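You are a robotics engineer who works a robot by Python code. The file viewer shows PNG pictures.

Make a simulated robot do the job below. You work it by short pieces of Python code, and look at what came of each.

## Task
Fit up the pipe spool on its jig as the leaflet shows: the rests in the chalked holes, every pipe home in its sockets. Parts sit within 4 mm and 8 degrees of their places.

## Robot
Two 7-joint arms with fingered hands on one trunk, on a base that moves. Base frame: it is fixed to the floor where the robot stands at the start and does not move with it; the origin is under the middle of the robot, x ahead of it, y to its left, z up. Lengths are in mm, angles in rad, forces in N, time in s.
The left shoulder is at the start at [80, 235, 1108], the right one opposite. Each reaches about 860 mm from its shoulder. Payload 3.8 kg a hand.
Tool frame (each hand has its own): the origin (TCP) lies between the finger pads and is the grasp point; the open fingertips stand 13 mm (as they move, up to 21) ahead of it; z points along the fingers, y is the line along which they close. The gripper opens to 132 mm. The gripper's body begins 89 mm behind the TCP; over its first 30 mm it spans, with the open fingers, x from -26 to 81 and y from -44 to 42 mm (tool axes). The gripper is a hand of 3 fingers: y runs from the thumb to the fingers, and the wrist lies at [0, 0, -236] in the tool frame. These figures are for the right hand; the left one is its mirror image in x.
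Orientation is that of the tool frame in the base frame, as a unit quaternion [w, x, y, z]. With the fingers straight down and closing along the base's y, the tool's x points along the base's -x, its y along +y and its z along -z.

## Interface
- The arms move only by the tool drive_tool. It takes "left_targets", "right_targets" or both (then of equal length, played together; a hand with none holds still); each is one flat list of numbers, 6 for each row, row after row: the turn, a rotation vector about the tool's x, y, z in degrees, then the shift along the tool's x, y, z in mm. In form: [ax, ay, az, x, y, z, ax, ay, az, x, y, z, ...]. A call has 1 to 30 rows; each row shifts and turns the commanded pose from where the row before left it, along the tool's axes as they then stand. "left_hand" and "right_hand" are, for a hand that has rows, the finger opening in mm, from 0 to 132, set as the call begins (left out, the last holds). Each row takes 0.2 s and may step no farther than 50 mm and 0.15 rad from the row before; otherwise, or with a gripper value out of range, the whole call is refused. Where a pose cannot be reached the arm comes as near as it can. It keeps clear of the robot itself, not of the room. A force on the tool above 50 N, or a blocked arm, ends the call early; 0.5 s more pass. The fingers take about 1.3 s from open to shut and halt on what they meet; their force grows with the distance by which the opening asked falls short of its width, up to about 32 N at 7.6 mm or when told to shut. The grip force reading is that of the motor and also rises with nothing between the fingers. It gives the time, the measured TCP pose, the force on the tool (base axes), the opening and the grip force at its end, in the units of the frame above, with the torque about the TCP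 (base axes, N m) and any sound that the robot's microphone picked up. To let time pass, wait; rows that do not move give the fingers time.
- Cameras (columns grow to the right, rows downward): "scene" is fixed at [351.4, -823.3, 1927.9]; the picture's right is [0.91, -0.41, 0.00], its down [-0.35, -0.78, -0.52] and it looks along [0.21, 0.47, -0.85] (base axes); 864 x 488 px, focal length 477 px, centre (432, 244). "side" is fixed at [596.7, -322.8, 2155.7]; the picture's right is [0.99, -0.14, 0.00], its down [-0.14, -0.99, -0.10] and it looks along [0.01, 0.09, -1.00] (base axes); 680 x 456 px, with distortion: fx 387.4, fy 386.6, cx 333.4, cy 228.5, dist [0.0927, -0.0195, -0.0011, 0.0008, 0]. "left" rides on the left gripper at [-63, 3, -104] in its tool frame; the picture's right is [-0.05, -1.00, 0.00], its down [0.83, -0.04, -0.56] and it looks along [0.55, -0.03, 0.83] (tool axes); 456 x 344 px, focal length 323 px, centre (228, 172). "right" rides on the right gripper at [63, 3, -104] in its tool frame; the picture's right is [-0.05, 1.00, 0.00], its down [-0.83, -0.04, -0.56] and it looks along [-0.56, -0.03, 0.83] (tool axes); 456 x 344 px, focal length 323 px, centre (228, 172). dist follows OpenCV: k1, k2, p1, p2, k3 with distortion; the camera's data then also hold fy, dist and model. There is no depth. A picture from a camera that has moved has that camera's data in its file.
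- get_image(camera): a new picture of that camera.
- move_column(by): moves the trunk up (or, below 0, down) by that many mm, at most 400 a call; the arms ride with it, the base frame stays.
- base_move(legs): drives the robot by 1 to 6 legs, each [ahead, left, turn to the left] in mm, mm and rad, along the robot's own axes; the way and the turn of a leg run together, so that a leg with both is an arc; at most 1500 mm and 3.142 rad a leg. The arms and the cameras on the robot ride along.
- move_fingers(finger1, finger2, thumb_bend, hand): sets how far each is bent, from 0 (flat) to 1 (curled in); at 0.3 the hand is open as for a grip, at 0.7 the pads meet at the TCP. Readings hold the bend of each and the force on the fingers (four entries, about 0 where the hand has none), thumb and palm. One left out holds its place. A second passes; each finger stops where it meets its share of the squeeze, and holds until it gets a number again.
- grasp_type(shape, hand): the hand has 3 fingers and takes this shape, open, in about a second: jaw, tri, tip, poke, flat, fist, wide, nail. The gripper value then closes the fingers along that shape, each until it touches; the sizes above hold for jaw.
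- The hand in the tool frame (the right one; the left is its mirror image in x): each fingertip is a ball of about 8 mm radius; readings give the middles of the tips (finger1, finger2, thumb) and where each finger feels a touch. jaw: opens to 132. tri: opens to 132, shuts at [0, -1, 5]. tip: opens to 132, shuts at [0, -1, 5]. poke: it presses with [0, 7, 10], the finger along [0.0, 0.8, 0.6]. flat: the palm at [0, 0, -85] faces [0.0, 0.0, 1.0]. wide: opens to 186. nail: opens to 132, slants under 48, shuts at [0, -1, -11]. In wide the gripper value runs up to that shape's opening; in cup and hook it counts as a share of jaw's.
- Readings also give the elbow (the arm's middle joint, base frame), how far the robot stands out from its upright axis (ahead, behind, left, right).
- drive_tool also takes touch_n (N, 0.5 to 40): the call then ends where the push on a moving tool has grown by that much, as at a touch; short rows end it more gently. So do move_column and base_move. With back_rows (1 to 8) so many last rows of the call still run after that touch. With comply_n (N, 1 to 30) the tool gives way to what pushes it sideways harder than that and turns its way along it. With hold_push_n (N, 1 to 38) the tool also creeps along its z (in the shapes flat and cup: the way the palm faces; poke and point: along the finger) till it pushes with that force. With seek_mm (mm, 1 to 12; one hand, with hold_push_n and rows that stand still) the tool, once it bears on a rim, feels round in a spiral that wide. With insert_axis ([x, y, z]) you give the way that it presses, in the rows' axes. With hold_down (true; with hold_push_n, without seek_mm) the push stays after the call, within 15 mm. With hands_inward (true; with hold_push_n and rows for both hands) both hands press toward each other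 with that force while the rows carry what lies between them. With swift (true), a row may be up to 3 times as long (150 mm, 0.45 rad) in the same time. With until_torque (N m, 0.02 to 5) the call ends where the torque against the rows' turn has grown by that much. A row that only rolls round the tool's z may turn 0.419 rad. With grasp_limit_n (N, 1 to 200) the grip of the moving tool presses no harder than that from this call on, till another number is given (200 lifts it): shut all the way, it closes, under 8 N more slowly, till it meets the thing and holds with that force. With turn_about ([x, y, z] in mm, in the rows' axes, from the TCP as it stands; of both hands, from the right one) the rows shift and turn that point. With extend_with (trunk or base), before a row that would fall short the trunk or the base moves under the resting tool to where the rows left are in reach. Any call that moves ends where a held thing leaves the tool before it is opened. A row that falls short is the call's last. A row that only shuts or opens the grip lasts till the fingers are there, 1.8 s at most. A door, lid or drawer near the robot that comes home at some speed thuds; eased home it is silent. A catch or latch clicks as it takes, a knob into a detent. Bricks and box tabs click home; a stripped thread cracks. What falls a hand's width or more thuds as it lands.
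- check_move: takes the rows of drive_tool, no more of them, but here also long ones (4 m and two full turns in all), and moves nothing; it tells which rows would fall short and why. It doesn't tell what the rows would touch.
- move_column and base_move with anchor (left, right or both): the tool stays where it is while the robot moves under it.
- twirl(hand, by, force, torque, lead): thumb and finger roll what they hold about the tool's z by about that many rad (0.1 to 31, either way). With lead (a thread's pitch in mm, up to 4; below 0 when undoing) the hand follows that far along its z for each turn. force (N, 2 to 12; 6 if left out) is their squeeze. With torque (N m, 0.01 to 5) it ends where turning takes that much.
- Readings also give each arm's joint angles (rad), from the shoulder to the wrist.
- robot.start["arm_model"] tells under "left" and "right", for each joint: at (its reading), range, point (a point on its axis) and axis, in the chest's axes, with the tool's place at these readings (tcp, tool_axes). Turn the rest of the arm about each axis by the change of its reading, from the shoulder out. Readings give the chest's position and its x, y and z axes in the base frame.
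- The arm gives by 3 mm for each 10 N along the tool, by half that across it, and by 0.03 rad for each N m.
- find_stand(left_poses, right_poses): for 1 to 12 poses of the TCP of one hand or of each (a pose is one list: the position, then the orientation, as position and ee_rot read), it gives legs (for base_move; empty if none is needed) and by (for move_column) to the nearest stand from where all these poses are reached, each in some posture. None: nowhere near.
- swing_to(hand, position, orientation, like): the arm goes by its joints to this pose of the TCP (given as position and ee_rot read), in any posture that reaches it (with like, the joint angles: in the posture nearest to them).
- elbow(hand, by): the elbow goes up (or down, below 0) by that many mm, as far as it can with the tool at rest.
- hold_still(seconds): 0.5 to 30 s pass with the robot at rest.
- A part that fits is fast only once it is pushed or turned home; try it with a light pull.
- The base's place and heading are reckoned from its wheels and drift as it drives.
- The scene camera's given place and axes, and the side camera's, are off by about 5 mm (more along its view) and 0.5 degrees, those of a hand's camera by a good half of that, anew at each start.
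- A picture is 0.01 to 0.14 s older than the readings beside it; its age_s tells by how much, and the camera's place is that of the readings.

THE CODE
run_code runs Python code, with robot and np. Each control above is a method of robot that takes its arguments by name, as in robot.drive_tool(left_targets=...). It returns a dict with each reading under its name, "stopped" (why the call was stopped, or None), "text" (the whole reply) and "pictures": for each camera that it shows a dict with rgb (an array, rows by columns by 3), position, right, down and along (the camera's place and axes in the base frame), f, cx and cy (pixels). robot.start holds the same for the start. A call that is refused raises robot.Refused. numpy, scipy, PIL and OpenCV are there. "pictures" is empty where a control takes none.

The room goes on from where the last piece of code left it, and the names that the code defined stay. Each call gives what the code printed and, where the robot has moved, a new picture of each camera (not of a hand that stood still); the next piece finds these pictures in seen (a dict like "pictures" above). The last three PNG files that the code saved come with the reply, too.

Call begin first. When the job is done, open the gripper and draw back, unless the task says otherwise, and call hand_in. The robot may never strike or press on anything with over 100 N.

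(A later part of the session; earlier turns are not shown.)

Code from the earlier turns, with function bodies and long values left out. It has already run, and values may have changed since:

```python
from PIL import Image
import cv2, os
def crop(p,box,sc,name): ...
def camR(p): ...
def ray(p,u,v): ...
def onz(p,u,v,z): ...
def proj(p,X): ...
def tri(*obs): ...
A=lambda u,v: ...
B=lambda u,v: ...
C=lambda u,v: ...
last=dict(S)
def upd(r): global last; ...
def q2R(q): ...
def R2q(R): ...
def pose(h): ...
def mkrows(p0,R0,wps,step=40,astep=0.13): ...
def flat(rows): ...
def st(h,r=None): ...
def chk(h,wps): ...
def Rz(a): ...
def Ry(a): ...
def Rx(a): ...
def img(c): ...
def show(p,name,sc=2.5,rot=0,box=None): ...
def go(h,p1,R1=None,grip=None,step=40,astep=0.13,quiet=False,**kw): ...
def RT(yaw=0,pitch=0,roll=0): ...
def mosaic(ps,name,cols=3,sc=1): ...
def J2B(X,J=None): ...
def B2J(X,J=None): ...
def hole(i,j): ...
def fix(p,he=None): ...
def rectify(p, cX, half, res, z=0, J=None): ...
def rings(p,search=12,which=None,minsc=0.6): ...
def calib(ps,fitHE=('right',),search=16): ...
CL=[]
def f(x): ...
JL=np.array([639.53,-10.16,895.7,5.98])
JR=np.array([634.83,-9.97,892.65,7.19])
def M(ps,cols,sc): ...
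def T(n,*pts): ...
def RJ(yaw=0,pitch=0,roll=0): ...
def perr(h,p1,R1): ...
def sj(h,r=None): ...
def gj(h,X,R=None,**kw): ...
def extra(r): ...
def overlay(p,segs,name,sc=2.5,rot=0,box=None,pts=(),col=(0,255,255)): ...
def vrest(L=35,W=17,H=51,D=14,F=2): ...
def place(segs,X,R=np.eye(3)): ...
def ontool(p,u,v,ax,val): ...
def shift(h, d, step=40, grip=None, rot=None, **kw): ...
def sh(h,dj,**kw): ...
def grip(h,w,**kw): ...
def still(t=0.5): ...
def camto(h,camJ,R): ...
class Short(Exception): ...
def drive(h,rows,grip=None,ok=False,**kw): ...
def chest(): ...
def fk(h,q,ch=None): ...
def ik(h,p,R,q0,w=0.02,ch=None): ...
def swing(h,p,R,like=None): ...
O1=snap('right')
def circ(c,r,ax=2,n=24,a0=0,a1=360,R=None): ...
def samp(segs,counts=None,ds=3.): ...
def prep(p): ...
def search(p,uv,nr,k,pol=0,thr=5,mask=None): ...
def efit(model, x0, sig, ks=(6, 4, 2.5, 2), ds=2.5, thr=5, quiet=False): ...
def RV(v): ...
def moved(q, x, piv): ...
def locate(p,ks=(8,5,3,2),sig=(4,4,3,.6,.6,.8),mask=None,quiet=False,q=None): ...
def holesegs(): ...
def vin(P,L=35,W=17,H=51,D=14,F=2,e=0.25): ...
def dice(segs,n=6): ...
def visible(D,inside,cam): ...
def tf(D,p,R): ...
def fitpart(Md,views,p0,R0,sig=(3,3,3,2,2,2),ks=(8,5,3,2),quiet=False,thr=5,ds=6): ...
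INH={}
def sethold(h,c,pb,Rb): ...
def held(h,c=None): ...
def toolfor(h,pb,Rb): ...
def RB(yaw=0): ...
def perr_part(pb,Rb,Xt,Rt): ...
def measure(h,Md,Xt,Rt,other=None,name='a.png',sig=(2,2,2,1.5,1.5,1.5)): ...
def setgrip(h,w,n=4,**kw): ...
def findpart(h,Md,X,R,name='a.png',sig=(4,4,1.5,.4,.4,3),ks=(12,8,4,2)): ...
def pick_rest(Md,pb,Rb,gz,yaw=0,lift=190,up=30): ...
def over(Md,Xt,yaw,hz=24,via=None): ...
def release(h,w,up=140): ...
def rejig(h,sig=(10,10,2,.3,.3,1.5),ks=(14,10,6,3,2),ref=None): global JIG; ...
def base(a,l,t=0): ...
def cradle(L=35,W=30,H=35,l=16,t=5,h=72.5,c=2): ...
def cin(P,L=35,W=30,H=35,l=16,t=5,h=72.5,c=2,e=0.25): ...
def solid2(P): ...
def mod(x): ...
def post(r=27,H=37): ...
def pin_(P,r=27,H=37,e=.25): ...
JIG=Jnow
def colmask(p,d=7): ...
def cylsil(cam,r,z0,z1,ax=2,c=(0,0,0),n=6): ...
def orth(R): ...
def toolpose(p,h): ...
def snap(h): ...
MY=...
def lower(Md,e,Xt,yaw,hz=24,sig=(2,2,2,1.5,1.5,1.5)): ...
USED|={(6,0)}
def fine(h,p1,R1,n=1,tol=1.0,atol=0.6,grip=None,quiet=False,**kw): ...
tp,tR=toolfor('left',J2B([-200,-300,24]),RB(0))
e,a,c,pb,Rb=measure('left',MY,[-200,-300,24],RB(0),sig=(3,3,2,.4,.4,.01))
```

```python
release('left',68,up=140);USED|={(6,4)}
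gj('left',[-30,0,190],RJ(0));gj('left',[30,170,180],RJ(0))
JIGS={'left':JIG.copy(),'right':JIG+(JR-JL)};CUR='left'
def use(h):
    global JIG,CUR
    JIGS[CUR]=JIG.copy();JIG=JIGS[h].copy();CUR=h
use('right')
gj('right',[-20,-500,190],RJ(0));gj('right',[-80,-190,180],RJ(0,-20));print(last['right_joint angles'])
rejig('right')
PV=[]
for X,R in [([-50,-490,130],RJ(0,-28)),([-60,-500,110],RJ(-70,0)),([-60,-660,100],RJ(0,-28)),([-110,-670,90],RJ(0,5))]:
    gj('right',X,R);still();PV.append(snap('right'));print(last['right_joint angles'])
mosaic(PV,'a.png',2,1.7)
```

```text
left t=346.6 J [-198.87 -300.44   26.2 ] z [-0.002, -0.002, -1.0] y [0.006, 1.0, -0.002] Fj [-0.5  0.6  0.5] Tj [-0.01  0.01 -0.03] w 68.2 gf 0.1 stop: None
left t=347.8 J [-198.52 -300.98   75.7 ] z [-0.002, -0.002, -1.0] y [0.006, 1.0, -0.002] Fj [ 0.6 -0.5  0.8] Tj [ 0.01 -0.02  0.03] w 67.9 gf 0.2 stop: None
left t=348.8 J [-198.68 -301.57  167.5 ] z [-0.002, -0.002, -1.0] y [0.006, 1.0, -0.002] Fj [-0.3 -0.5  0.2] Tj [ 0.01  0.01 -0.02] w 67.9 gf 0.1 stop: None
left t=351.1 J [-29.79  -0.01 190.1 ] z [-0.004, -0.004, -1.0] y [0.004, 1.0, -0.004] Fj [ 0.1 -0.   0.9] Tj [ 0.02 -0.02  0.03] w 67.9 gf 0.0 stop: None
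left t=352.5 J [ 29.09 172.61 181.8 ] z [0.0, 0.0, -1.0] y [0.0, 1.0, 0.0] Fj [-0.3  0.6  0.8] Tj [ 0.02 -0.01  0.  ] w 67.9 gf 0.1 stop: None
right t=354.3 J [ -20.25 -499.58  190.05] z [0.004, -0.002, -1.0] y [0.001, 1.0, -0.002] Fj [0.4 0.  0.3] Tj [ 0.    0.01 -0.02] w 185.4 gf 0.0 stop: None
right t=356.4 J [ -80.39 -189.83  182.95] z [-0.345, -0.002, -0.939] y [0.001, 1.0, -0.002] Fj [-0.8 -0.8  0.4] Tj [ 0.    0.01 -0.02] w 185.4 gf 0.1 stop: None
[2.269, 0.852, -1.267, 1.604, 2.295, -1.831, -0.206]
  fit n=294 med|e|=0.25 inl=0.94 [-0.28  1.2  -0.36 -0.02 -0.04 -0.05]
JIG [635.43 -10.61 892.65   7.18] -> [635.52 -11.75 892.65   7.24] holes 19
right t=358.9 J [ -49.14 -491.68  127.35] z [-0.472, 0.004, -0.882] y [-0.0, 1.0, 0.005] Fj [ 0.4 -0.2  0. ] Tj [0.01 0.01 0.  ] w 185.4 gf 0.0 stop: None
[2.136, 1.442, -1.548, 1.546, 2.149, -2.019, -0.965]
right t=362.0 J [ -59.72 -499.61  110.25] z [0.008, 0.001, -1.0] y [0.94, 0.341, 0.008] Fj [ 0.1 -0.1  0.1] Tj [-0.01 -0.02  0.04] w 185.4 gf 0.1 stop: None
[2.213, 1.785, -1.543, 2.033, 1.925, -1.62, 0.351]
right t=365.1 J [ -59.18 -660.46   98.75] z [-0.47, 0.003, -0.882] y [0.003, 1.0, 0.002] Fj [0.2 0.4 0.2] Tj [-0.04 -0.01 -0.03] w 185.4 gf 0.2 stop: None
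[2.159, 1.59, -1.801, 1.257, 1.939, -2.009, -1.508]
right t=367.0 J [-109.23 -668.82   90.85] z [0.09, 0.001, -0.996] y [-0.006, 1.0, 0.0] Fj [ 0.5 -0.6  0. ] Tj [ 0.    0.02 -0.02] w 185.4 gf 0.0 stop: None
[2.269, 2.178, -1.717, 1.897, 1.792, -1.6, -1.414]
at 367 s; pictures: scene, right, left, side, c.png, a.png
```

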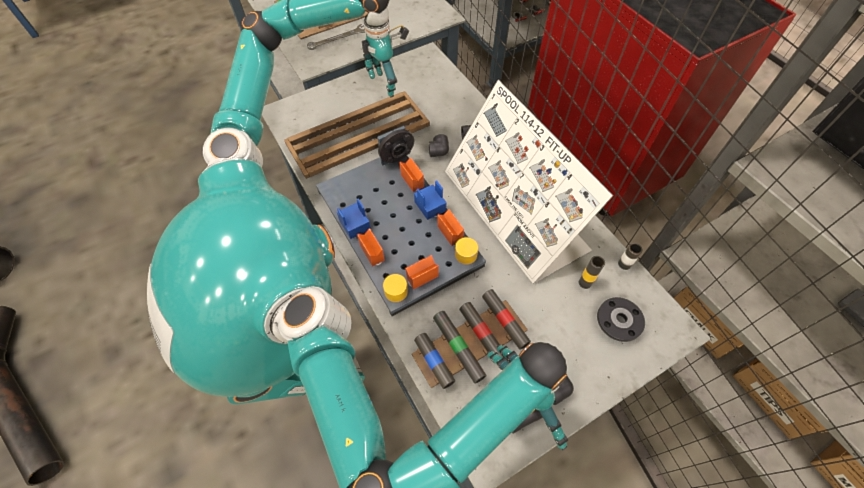

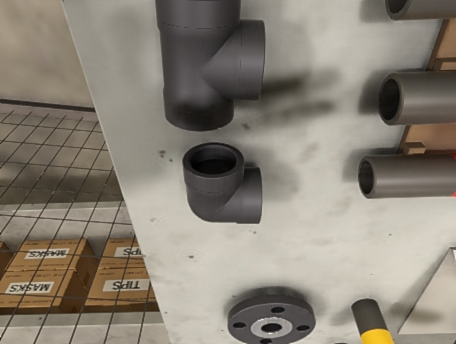

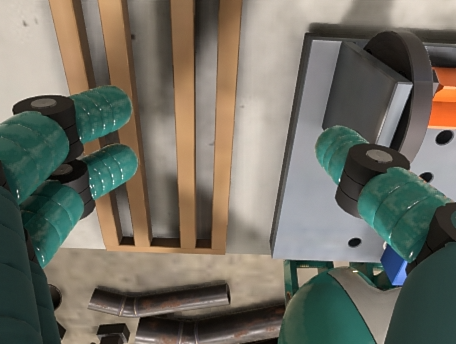

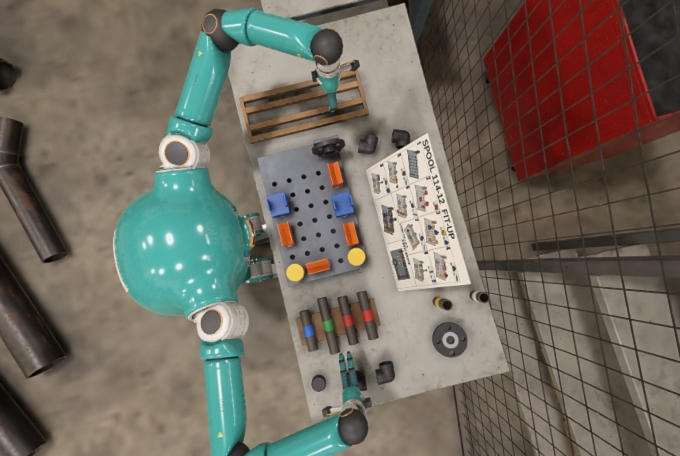

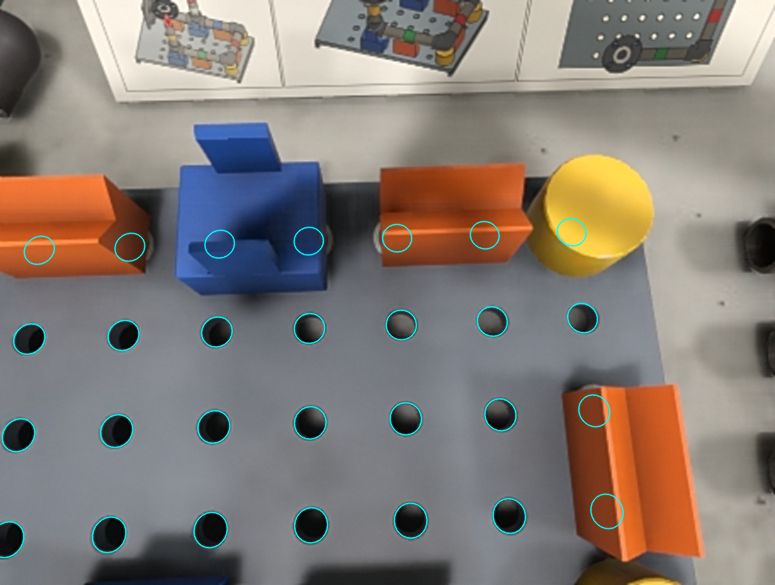

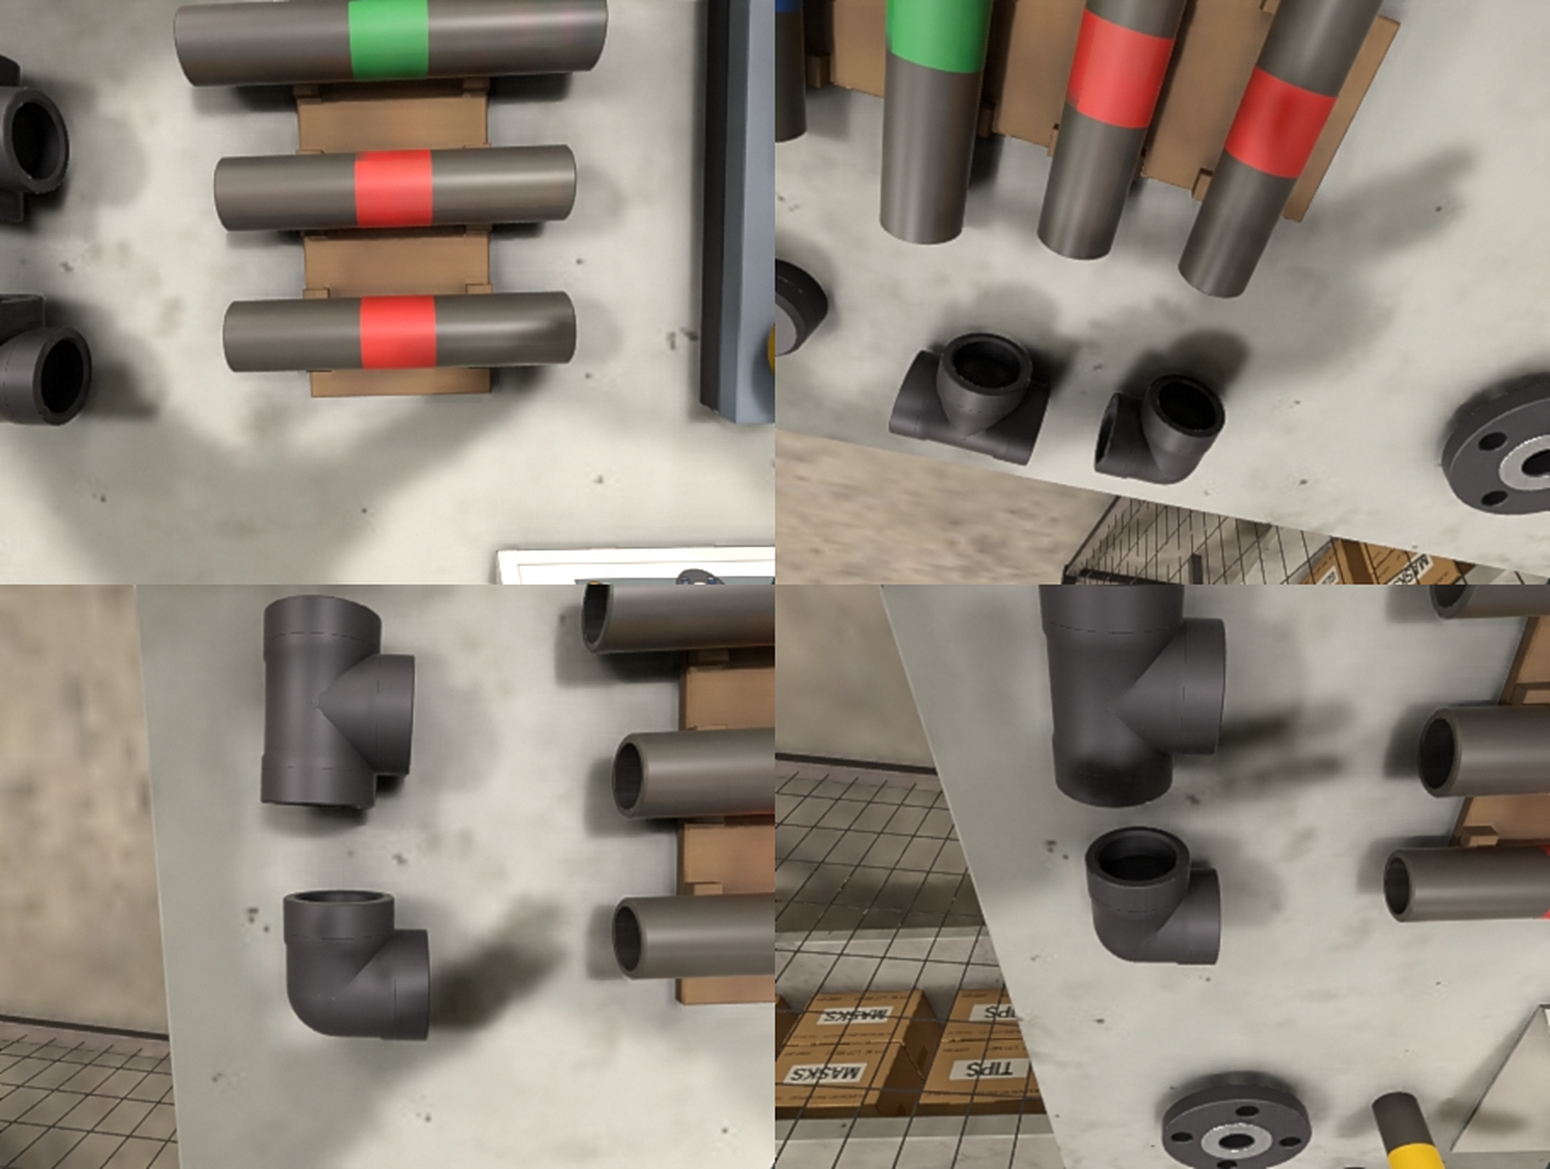

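```python
def axR(d):
    d=np.array(d,float);d/=np.linalg.norm(d);a=np.array([1.,0,0]) if abs(d[0])<.9 else np.array([0,1.,0])
    x=np.cross(a,d);x/=np.linalg.norm(x);return np.c_[x,np.cross(d,x),d]
def legcirc(d,s,r,n=28): return circ(np.array(d,float)*s,r,n=n,R=axR(d))
def legsil(cam,d,r,s0,s1,n=4):
    R=axR(d);D=cylsil(R.T@cam,r,s0,s1,n=n)
    if len(D)==0: D=np.tile(np.array([[0,0,s0],[0,0,s0+.1]]),(2*n,1,1))
    return D@R.T
def sphsil(cam,r,n=28):
    dd=np.linalg.norm(cam);d=cam/dd;return dice([legcirc(d,r*r/dd,r*np.sqrt(1-r*r/dd/dd),n)])
def fitting(legs,a=37,R=23.3,rb=22.6,ri=18.3,cl=13,ball=False):
    D=dice([legcirc(d,a,R) for d in legs]+[legcirc(d,a,ri) for d in legs])
    def sil(cam):
        o=[legsil(cam,d,R,a-cl,a,3) for d in legs]+[legsil(cam,d,rb,0,a-cl,4) for d in legs]
        return np.concatenate(o+([sphsil(cam,rb)] if ball else []))
    def inside(P,e=.3):
        m=np.linalg.norm(P,axis=-1)<rb-e
        for d in legs:
            s=P@np.array(d,float);rr=np.sqrt(np.maximum((P**2).sum(-1)-s*s,0))
            m|=(s>0)&(s<a-e)&(rr<np.where(s>a-cl,R,rb)-e)&((s<a-cl)|(rr>ri+e))
        return m
    return dict(D=D,sil=sil,inside=inside)
def pipe(L,r=16.7,band=15,ri=13.3,ch=1.0):
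    d=(1,0,0)
    D=dice([legcirc(d,s,r) for s in(-L/2+ch,L/2-ch,-band,band)]+[legcirc(d,s,ri) for s in(-L/2,L/2)])
    def inside(P,e=.3):
        rr=np.hypot(P[...,1],P[...,2]);return (np.abs(P[...,0])<L/2-e)&(rr<r-e)&((rr>ri+e)|(np.abs(P[...,0])<L/2-10))
    return dict(D=D,sil=lambda cam:legsil(cam,d,r,-L/2+1,L/2-1,14),inside=inside,L=L)
TEE=[(1,0,0),(-1,0,0),(0,0,1)];ELB=[(1,0,0),(0,0,1)]
def segsof(Md,cam): return Md['D'] if 'sil' not in Md else np.concatenate([Md['D'],Md['sil'](cam)])
def draw(Md,c,pb,Rb):
    cam=Rb.T@(c['position']-pb);D=segsof(Md,cam);return tf(D[visible(D,Md['inside'],cam)],pb,Rb)
def Rax(x,z):
    x=np.array(x,float);z=np.array(z,float);return Rz(JIG[3])@np.c_[x,np.cross(z,x),z]
m=M(PV,2,1.7)
T('tee top',(316,704+0),(1105,714));T('tee mouth',(986,362),(413,714));T('elb mouthA',(340,897),(1137,856));T('elb mouthB',(61,375),(1185,402))
T('red2 end',(628,935),(1397,884),(226,335));T('red1 end',(628,774),(1437,751),(217,192))
c0=fix(PV[0])
for n,pts in(('green',[(177,45),(605,30)]),('red1',[(217,192),(574,182)]),('red2',[(226,335),(574,327)])):print(n,[B2J(onz(c0,u/1.7,v/1.7,JIG[2]-8)) for u,v in pts])
```

```text
tee top [-111.48 -687.34   15.56] [0.5, 0.5]
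tee mouth [-111.47 -651.94  -11.03] [0.1, 0.1]
elb mouthA [ -39.84 -683.72   -5.23] [0.5, 0.5]
elb mouthB [   2.73 -657.93  -22.12] [1.5, 1.5]
red2 end [ -18.07 -568.19   -6.91] [1.6, 0.9, 2.1]
red1 end [ -82.82 -568.27   -6.58] [1.1, 1.2, 1.8]
green [array([-145.76, -582.96,   -8.  ]), array([-144.37, -395.76,   -8.  ])]
red1 [array([ -81.19, -569.24,   -8.  ]), array([ -79.9 , -409.21,   -8.  ])]
red2 [array([ -15.81, -569.16,   -8.  ]), array([ -14.72, -409.33,   -8.  ])]
at 367 s; pictures: none, as the robot has not moved
```

```python
vs=[(p,fix(p)) for p in PV[1:4]]
Rt0=Rax([1,0,0],[0,1,0]);Re0=Rax([-1,0,0],[0,1,0])
pt0=J2B([-111.5,-688,-10]);pe0=J2B([-2,-687,-10])
def parts(x):
    return [(fitting(TEE,x[0],x[1],x[2],x[3]),pt0+[x[5],x[6],x[4]],Rz(x[7])@Rt0),(fitting(ELB,x[11],x[1],x[2],x[3],ball=True),pe0+[x[8],x[9],x[4]],Rz(x[10])@Re0)]
x=np.array([37,23.3,22.6,18.3,0,0,0,0,0,0,0,37]+[0]*18,float)
for kk in((9,6),(4,2.5,2)):
    vis=[[visible(segsof(Md,Rb.T@(c['position']-pb)),Md['inside'],Rb.T@(c['position']-pb)) for Md,pb,Rb in parts(x)] for p,c in vs]
    def mod(x):
        out=[];PP=parts(x)
        for k,(p,c) in enumerate(vs):
            cc=moved(c,x[12+6*k:18+6*k],pt0)
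            out.append((p,cc,np.concatenate([tf(segsof(Md,Rb.T@(cc['position']-pb))[vis[k][m]],pb,Rb) for m,(Md,pb,Rb) in enumerate(PP)]),0,None))
        return out
    x=efit(mod,x,[3,1,1,1,3,4,4,3,4,4,3,3]+[1,1,1,.2,.2,.2]*3,ks=kk,ds=8,thr=4)
print([B2J(pb) for _,pb,_ in parts(x)])
mm=mod(x)
Image.fromarray(np.hstack([overlay(m[1],m[2],None,4,box=b) for m,b in zip(mm,[(60,140,280,344),(130,0,280,204+0),(140,20,290,224)])])).save('a.png')
```

```text
fit n=636 med|e|=0.52 inl=0.71 [36.59 22.63 21.86 20.25 -0.23 -1.11  0.27 -4.57 -0.16  1.21 -2.72 36.83  0.22 -0.54  0.03 -0.03  0.02 -0.08  0.52  1.24  0.58 -0.03  0.01  0.08 -0.67 -0.79
 -0.59 -0.01  0.08  0.03]
  fit n=645 med|e|=0.26 inl=0.91 [36.43 22.61 21.75 22.39  0.38 -1.15  0.36 -4.79 -0.4   1.59 -2.58 36.38  0.27 -0.61  0.14 -0.06 -0.02 -0.13  0.35  1.31  0.62 -0.01  0.02  0.09 -0.52 -0.82
 -0.8   0.01  0.12  0.07]
[array([-112.59, -687.5 ,   -9.62]), array([  -2.2 , -685.38,   -9.62])]
at 367 s; pictures: none, as the robot has not moved
```

```python
def bright(p,g=0.55):
    q=dict(p);q['rgb']=(255*(p['rgb']/255.)**g).astype(np.uint8);q.pop('_f',None);q.pop('_m',None);return q
x[3]=18.0
mm=mod(x)
Image.fromarray(np.vstack([overlay(bright(mm[0][1]),mm[0][2],None,6,box=(60,185,280,295)),cv2.resize(bright(PV[1])['rgb'][185:295,60:280],None,fx=6,fy=6,interpolation=cv2.INTER_CUBIC)])).save('a.png')
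overlay(bright(mm[1][1]),mm[1][2],'b.png',4,box=(130,0,280,280))
```

```text
at 367 s; pictures: a.png, b.png
```

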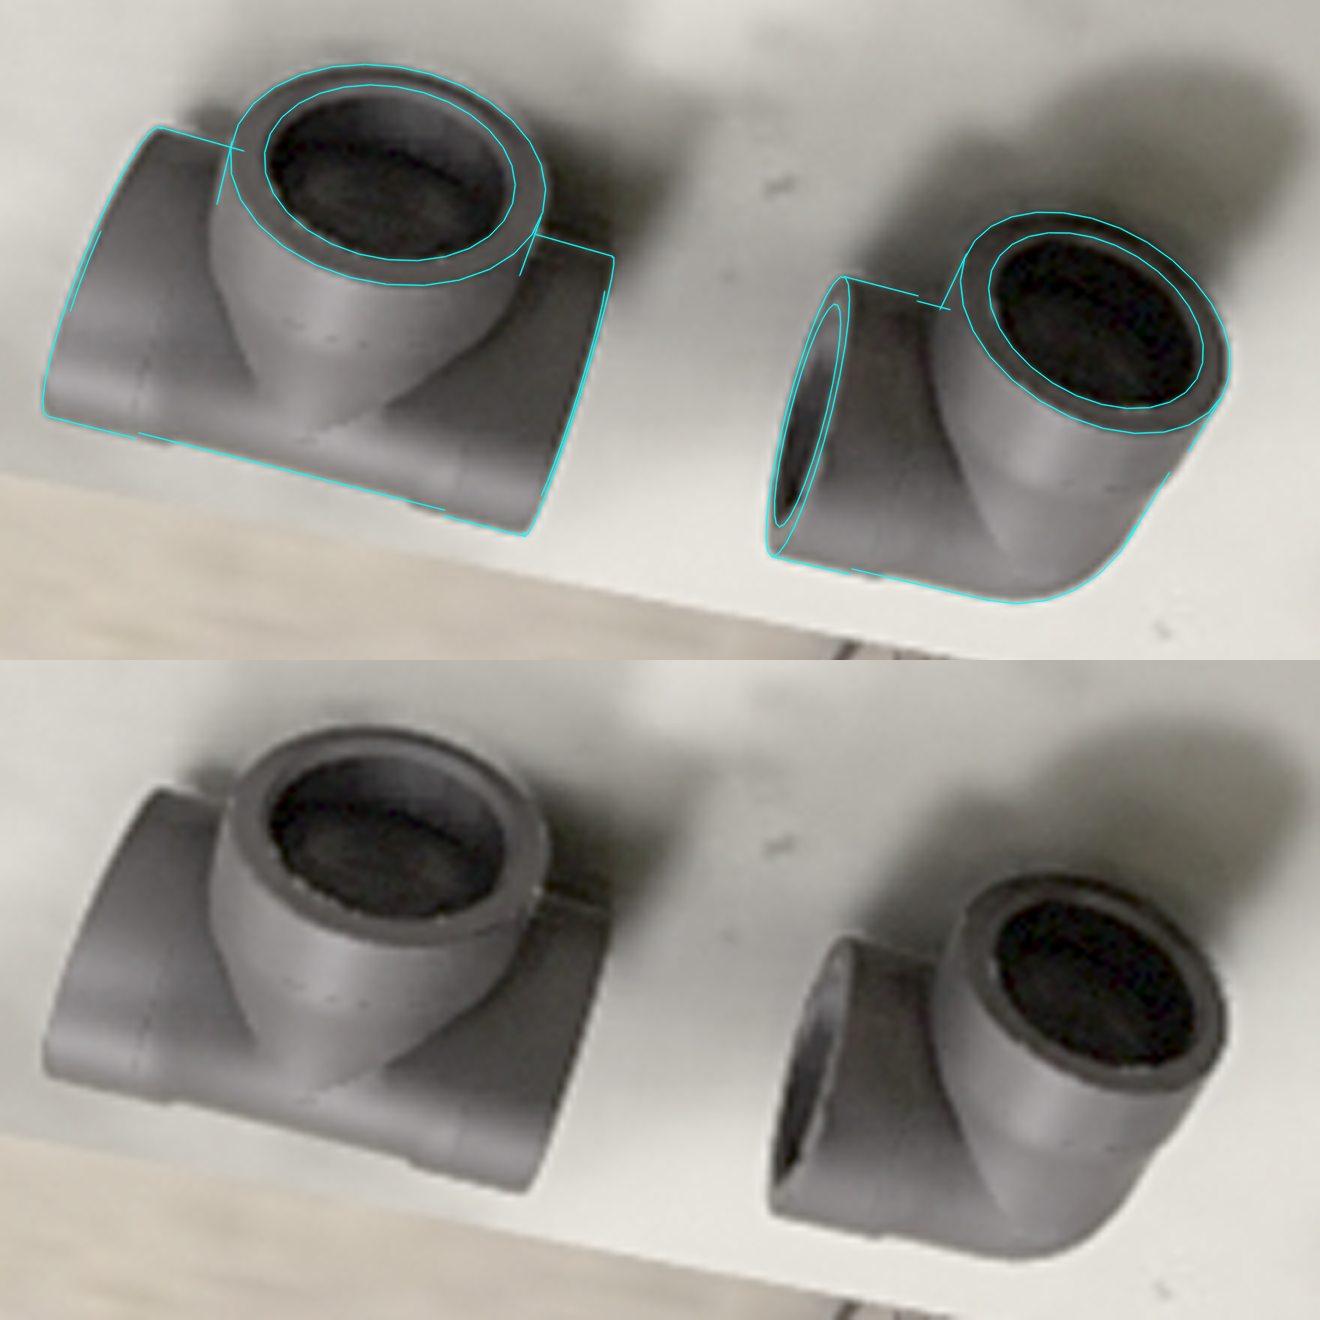

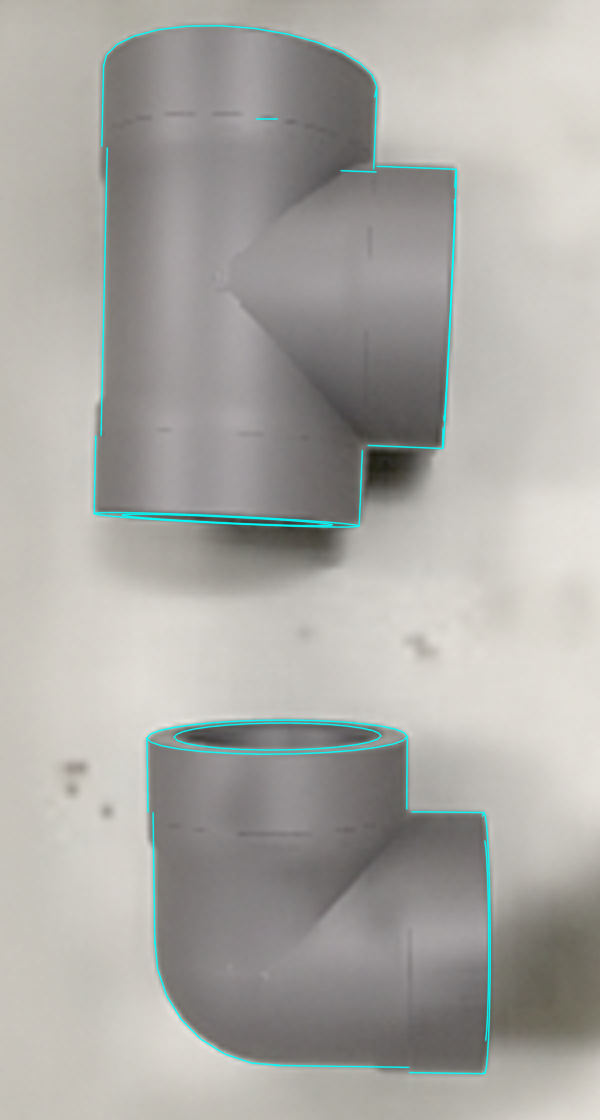

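```python
FP=dict(a=36.8,R=22.9,rb=22.1,ri=17.3,cl=17)
MT=fitting(TEE,**FP);ME=fitting(ELB,ball=True,**FP)
gj('right',[-15,-489,130],RJ(0));print(last['right_joint angles'])
upd(robot.grasp_type(shape='jaw',hand='right'))
gj('right',[-15,-520,90],RJ(90),grip=46);print(last['right_joint angles']);still()
p=snap('right');PV.append(p)
vs=[(p,fix(p)) for p in (PV[0],PV[1],PV[2],PV[4])]
cs=[J2B([-15.5,-489,-7]),J2B([-81,-489,-7]),J2B([-145.5,-489,-7])]
def parts(x):
    return [(pipe(x[0] if k<2 else x[1],x[2],x[3]),cs[k]+[x[5+3*k],x[6+3*k],x[4]],Rz(x[7+3*k])@RB(90)) for k in range(3)]
x=np.array([159,186,16.7,16,0]+[0]*9+[0]*24,float)
for kk in((7,5),(3,2)):
    vis=[[visible(segsof(Md,Rb.T@(c['position']-pb)),Md['inside'],Rb.T@(c['position']-pb)) for Md,pb,Rb in parts(x)] for p,c in vs]
    def mod(x):
        out=[];PP=parts(x)
        for k,(p,c) in enumerate(vs):
            cc=moved(c,x[14+6*k:20+6*k],cs[0])
            out.append((p,cc,np.concatenate([tf(segsof(Md,Rb.T@(cc['position']-pb))[vis[k][m]],pb,Rb) for m,(Md,pb,Rb) in enumerate(PP)]),0,None))
        return out
    x=efit(mod,x,[3,3,1,2,3]+[3,3,2]*3+[1,1,1,.2,.2,.2]*4,ks=kk,ds=12,thr=4)
print([B2J(pb) for _,pb,_ in parts(x)])
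mm=mod(x)
Image.fromarray(np.hstack([overlay(m[1],m[2],None,1.8) for m in (mm[0],mm[3])])).save('a.png')
```

```text
right t=369.1 J [ -13.81 -489.71  130.65] z [-0.0, -0.006, -1.0] y [0.004, 1.0, -0.006] Fj [-0.1 -0.2  0.1] Tj [-0.02 -0.02 -0.02] w 185.4 gf 0.0 stop: None
[2.313, 1.637, -1.635, 1.843, 1.939, -1.642, -0.906]
right t=373.0 J [ -17.06 -520.04   90.85] z [-0.001, 0.004, -1.0] y [-1.0, 0.002, 0.001] Fj [-0.5 -0.3  0.4] Tj [-0.01  0.    0.01] w 45.8 gf 0.0 stop: None
[2.166, 1.703, -1.588, 1.861, 1.883, -1.574, -2.553]
  fit n=656 med|e|=0.34 inl=0.88 [155.52 181.27  16.83  16.49  -4.56   0.49  -0.59  -0.17   0.2   -0.54  -0.2   -1.01  -0.45  -0.39  -0.93  -0.38   0.25  -0.06   0.02  -0.06   1.22   1.01
  -0.13  -0.02  -0.05   0.06   1.6    0.38   0.07   0.04  -0.     0.07  -1.86  -0.83   0.32   0.05   0.06  -0.06]
  fit n=636 med|e|=0.27 inl=0.94 [155.21 181.08  16.84  16.49  -4.34   0.45  -0.61  -0.15   0.21  -0.52  -0.16  -0.93  -0.45  -0.35  -0.96  -0.41   0.25  -0.08   0.02  -0.05   1.27   0.97
  -0.11  -0.03  -0.07   0.07   1.63   0.4   -0.02   0.09   0.     0.07  -1.91  -0.79   0.36   0.1    0.07  -0.08]
[array([ -15.13, -489.66,  -11.34]), array([ -80.86, -489.54,  -11.34]), array([-146.48, -489.33,  -11.34])]
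at 373 s; pictures: scene, right, side, a.png
```

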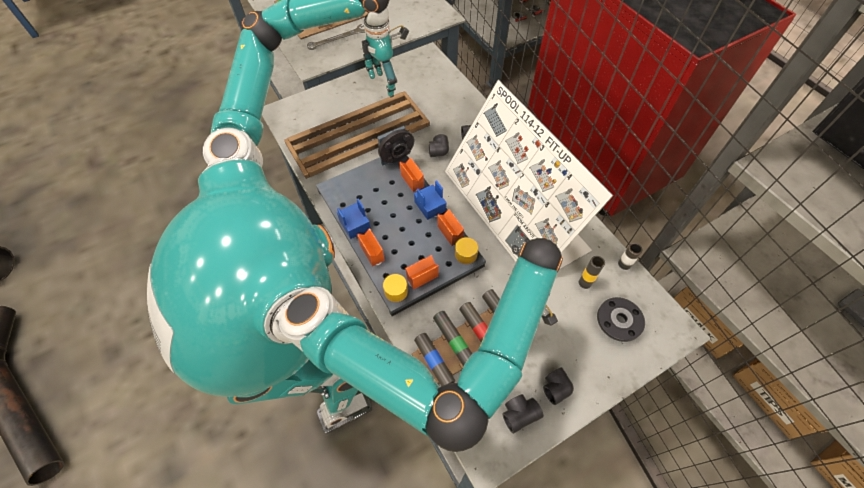

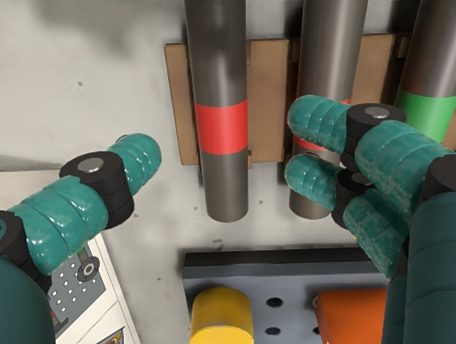

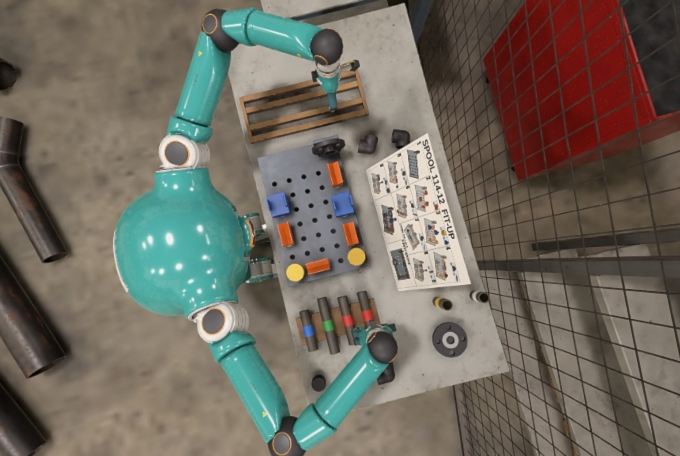

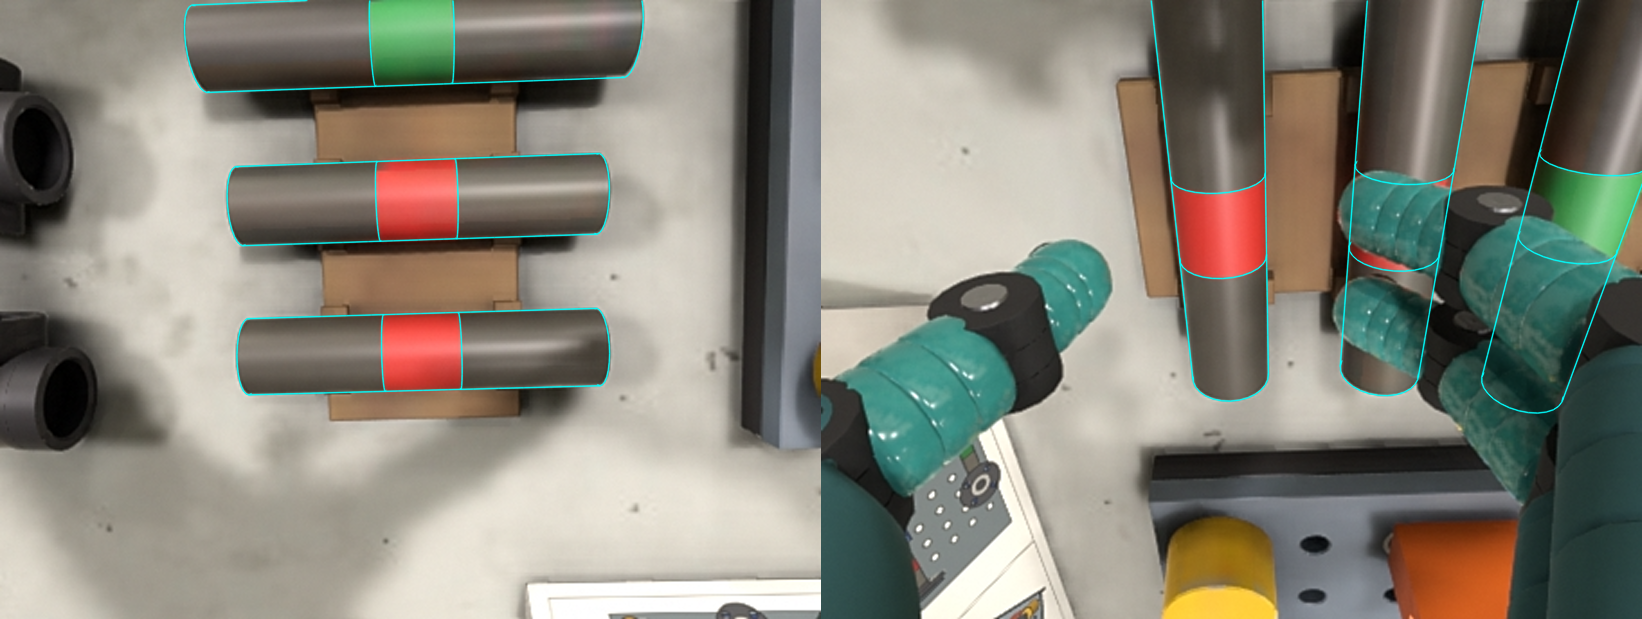

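```python
MR=pipe(155.4,16.75,16.5);MG=pipe(180.6,16.75,16.5);MB=pipe(130.4,16.75,16.5)
def camview(h):
    p=snap(h);c=fix(p);return p,c
def inhand(h,Md,name='b.png',sig=(3,3,3,2,2,2),ks=(10,6,3,2),thr=4):
    still();p,c=camview(h)
    pb,Rb,segs=fitpart(Md,[(p,c)],*held(h,c),sig=sig,ks=ks,thr=thr);sethold(h,c,pb,Rb)
    overlay(bright(c,.75),segs[0],name,2,180 if h=='right' else 0);return p,c
def assume(h,pb,Rb):
    p0,R0=pose(h);INH[h]=(R0.T@(pb-p0),R0.T@Rb)
gj('right',[-15.1,-489.6,30],RJ(90));still()
pb,Rb=findpart('right',MR,[-15.1,-489.6,-11.3],RB(90),'c.png',sig=(3,3,2,.3,.3,1))
e=B2J(pb)+[0,0,3.5]-B2J(snap('right')['tp'])
sh('right',[e[0],e[1],0]);sh('right',[0,0,e[2]],step=6,touch_n=6)
grip('right',0);still();assume('right',pb,Rb)
sh('right',[0,0,25],step=8);sh('right',[0,0,110])
inhand('right',MR);sj('right')
```

```text
right t=374.3 J [ -15.12 -490.45   30.95] z [0.0, 0.0, -1.0] y [-1.0, 0.007, 0.0] Fj [ 0.  -0.6  0.7] Tj [ 0.01  0.04 -0.02] w 45.9 gf 0.1 stop: None
  fit n=64 med|e|=0.21 inl=0.92 [-0.14 -0.04 -0.06 -0.07 -0.01 -0.05]
  found [ -13.55 -489.42   -9.32] [-0.18  0.18 89.82]
right t=375.2 J [ -12.04 -490.04   30.15] z [0.0, 0.003, -1.0] y [-1.0, 0.005, -0.0] Fj [-0.2  0.  -0.5] Tj [ 0.    0.   -0.03] w 45.9 gf 0.2 stop: None
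right t=377.2 J [ -12.01 -489.03   -6.05] z [-0.003, 0.003, -1.0] y [-1.0, 0.005, 0.003] Fj [ 1.6 -0.2  1. ] Tj [-0.01  0.06 -0.01] w 46.1 gf 0.1 stop: None
right t=379.3 J [ -12.39 -491.2    -7.65] z [0.0, 0.003, -1.0] y [-1.0, 0.005, -0.0] Fj [-1.5  0.4 -0.3] Tj [-0.01  0.   -0.01] w 29.6 gf 32.2 stop: None
   tips [[12.1, 22.1, 4.3], [-11.6, 21.5, 5.0], [-0.1, -20.5, 2.2]] [14.4, 14.5, 0.1, 0.0, 29.4, 0.0]
right t=381.4 J [ -11.5  -489.8    18.55] z [0.0, 0.003, -1.0] y [-1.0, 0.005, -0.0] Fj [-0.3  0.8 -3. ] Tj [-0.   -0.02  0.  ] w 29.6 gf 32.3 stop: None
right t=382.6 J [ -12.58 -487.15  127.95] z [0.0, 0.003, -1.0] y [-1.0, 0.005, -0.0] Fj [ 0.3  0.7 -3.5] Tj [ 0.01 -0.02  0.  ] w 29.6 gf 32.3 stop: None
  fit n=58 med|e|=0.19 inl=0.91 [ 0.13 -0.27  0.31 -0.19 -0.02  0.03]
  in hand [-0.13 -0.14  0.21] [[-1.0, 0.003, -0.012], [0.003, 1.0, -0.001], [0.012, -0.001, -1.0]]
right t=383.1 J [ -12.31 -487.38  127.65] z [0.0, 0.003, -1.0] y [-1.0, 0.005, -0.0] Fj [ 0.3  0.9 -4.1] Tj [-0.02  0.02  0.02] w 29.6 gf 31.4 stop: None
at 383 s; pictures: scene, right, side, c.png, b.png
```

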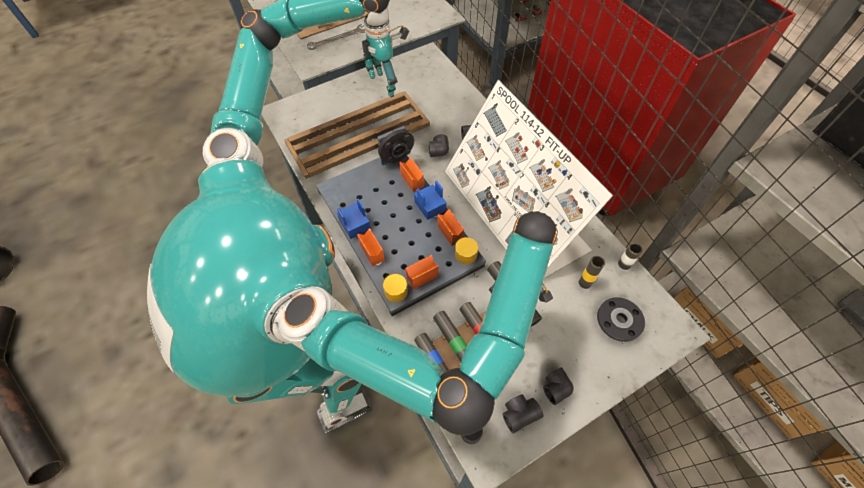

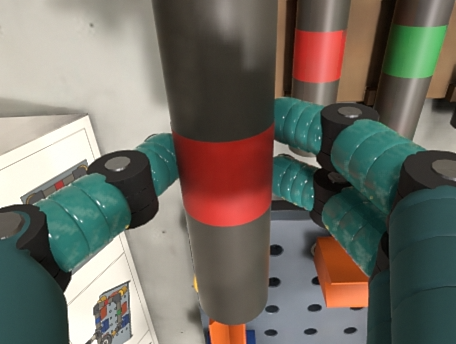

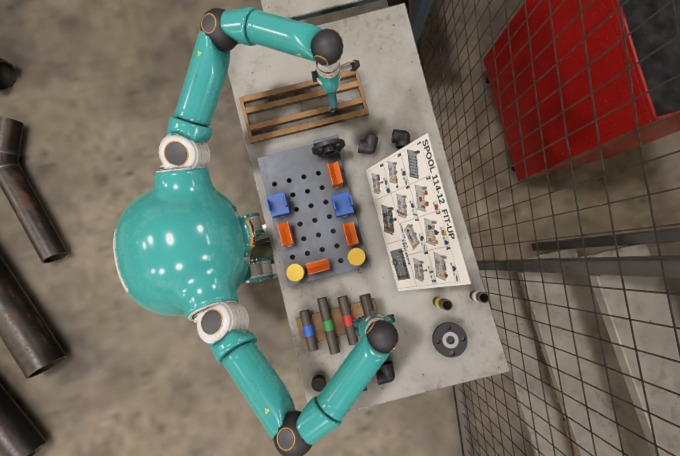

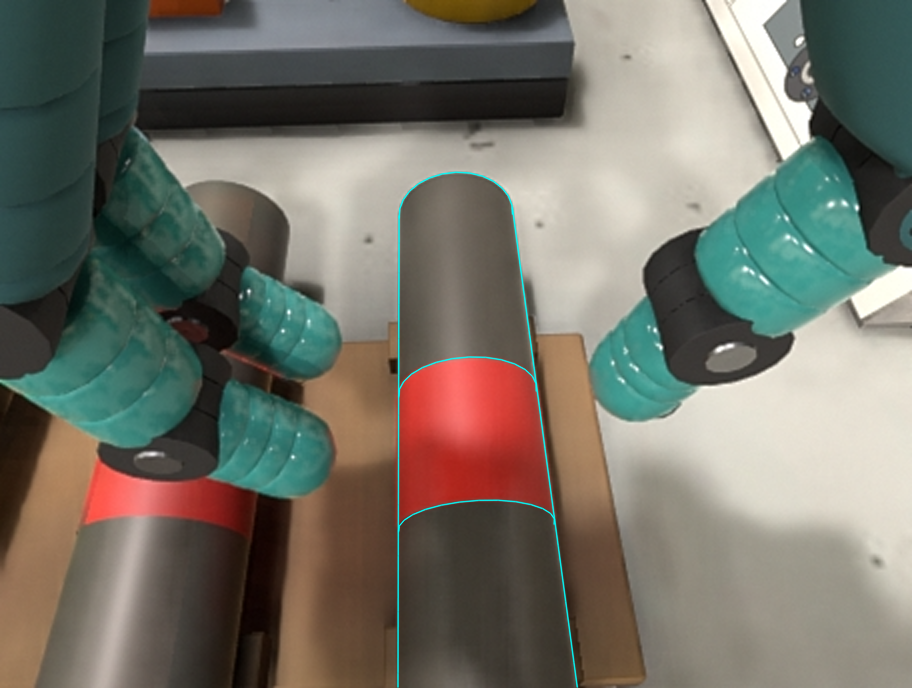

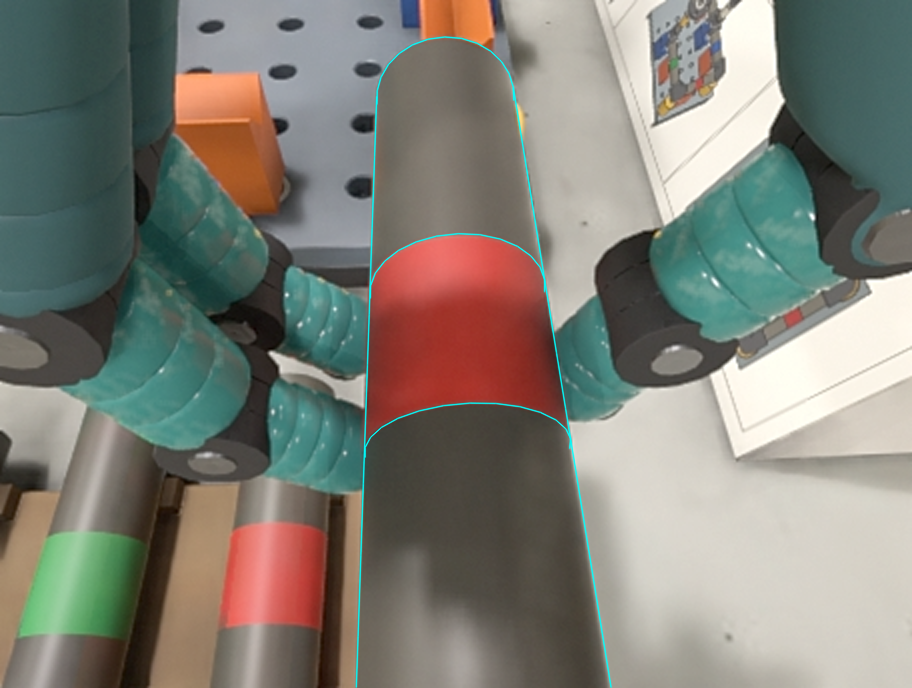

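```python
Jn=JIG.copy();JIG=JL.copy();U0=set(USED);USED.clear()
vv=[(O1,locate(O1,ks=(10,8,5,3,2),sig=(6,6,5,1,1,1.5))),(CL[3],locate(CL[3])),(CL[2],locate(CL[2]))]
for p,c in vv[:2]: pass
print(B2J(tri((vv[0][1],456-495/2.5,344-380/2.5),(vv[1][1],102,637-344))[0]))
def mod(x): return [(p,c,[J2B(circ([x[0],x[1],x[2]],r,ax=1,n=28)) for r in x[3:5]],0,None) for p,c in vv]
x=efit(mod,[0,38,61,23,17.5],[1,4,3,2,1],ks=(4,3,2),thr=2)
Image.fromarray(np.hstack([overlay(bright(m[1],.45),m[2],None,7,box=b) for m,b in zip(mod(x),[(218,150,298,230),(62,255,142,335),(0,115,80,195)])])).save('a.png')
JIG=Jn;USED|=U0
```

```text
fit n=427 med|e|=0.48 inl=0.89 [-1.25  0.56  3.71 -0.04  0.58 -0.9 ]
  fit n=376 med|e|=0.25 inl=0.96 [-0.95  0.14 -0.46  0.   -0.31 -0.09]
  fit n=304 med|e|=0.24 inl=1.00 [-0.47 -0.19  0.06  0.14 -0.12 -0.02]
[ 2.64 46.77 60.47]
  fit n=218 med|e|=0.25 inl=0.95 [ 0.28 40.06 61.63 24.95 17.22]
at 383 s; pictures: a.png
```

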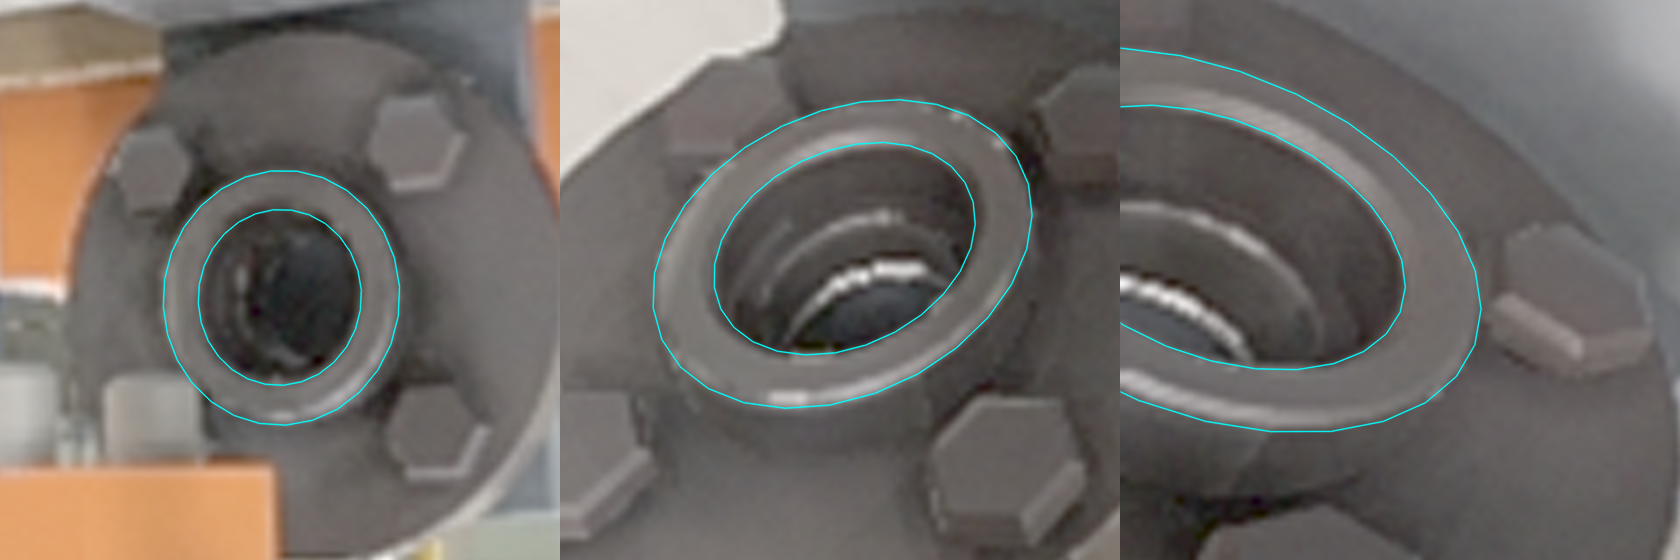

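```python
INH['right']=(INH['right'][0],np.array([[-1.,0,-.006],[0,1,0],[.006,0,-1]]));INH['right']=(INH['right'][0],orth(INH['right'][1]))
def measure(h,Md,Xt,Rt,other=None,name='a.png',sig=(2,2,2,1.5,1.5,1.5),ks=(8,5,3,2),thr=4,upd_hold=False):
    still();p=snap(h);c=locate(p);views=[(p,c)]
    if other:
        po=snap(other);views.append((po,locate(po,ks=(12,8,5,3,2),sig=(6,6,5,1,1,1.5))))
    pb,Rb,segs=fitpart(Md,views,*held(h,c),sig=sig,ks=ks,thr=thr)
    e,a=perr_part(pb,Rb,Xt,Rt);print('  part off target',e,'deg',a,'holes',len(c['vis']),'in hand',c['tR'].T@(pb-c['tp']))
    if upd_hold: sethold(h,c,pb,Rb)
    ims=[overlay(bright(v[1],.75),list(s)+holesegs(),None,1.7 if other else 2,180 if v[0]['h']=='right' else 0) for v,s in zip(views,segs)]
    Image.fromarray(np.hstack(ims)).save(name)
    return e,a,c,pb,Rb
def carry(h,Xt,Rt,**kw):
    tp,tR=toolfor(h,J2B(Xt),Rt);r=go(h,tp,tR,quiet=True,**kw);sj(h,r);return r
carry('right',[-10,-300,140],RB(90));carry('right',[0,-50,135],RB(90));print(last['right_joint angles'])
carry('right',[0,-48,85],RB(90),step=15)
e,a,c,pb,Rb=measure('right',MR,[0,-48,85],RB(90))
```

```text
right t=384.6 J [ -10.81 -302.5   139.25] z [-0.0, -0.003, -1.0] y [-1.0, -0.005, 0.0] Fj [-0.  -0.2 -3.8] Tj [ 0.05  0.   -0.02] w 29.6 gf 31.5 stop: None
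right t=386.6 J [  0.05 -50.26 137.15] z [0.002, 0.01, -1.0] y [-1.0, 0.006, -0.002] Fj [-0.1  0.6 -3.4] Tj [-0.02 -0.03  0.02] w 29.6 gf 31.6 stop: None
[2.428, 0.473, -1.52, 1.292, 2.058, -1.536, -1.845]
right t=387.9 J [ -0.86 -47.92  85.25] z [-0.001, 0.007, -1.0] y [-1.0, -0.005, 0.001] Fj [-0.5 -0.5 -2.8] Tj [-0.   -0.01 -0.03] w 29.6 gf 32.0 stop: None
  fit n=32 med|e|=0.21 inl=1.00 [-3.64 -0.53  1.39 -0.02  0.23 -0.03]
  fit n=63 med|e|=0.26 inl=1.00 [ 0.   -0.    0.02  0.    0.    0.04]
  part off target [-3.22  0.02  1.88] deg [-0.32  0.13  0.61] holes 2 in hand [ 0.18 -0.24 -0.58]
at 388 s; pictures: scene, right, side, a.png
```

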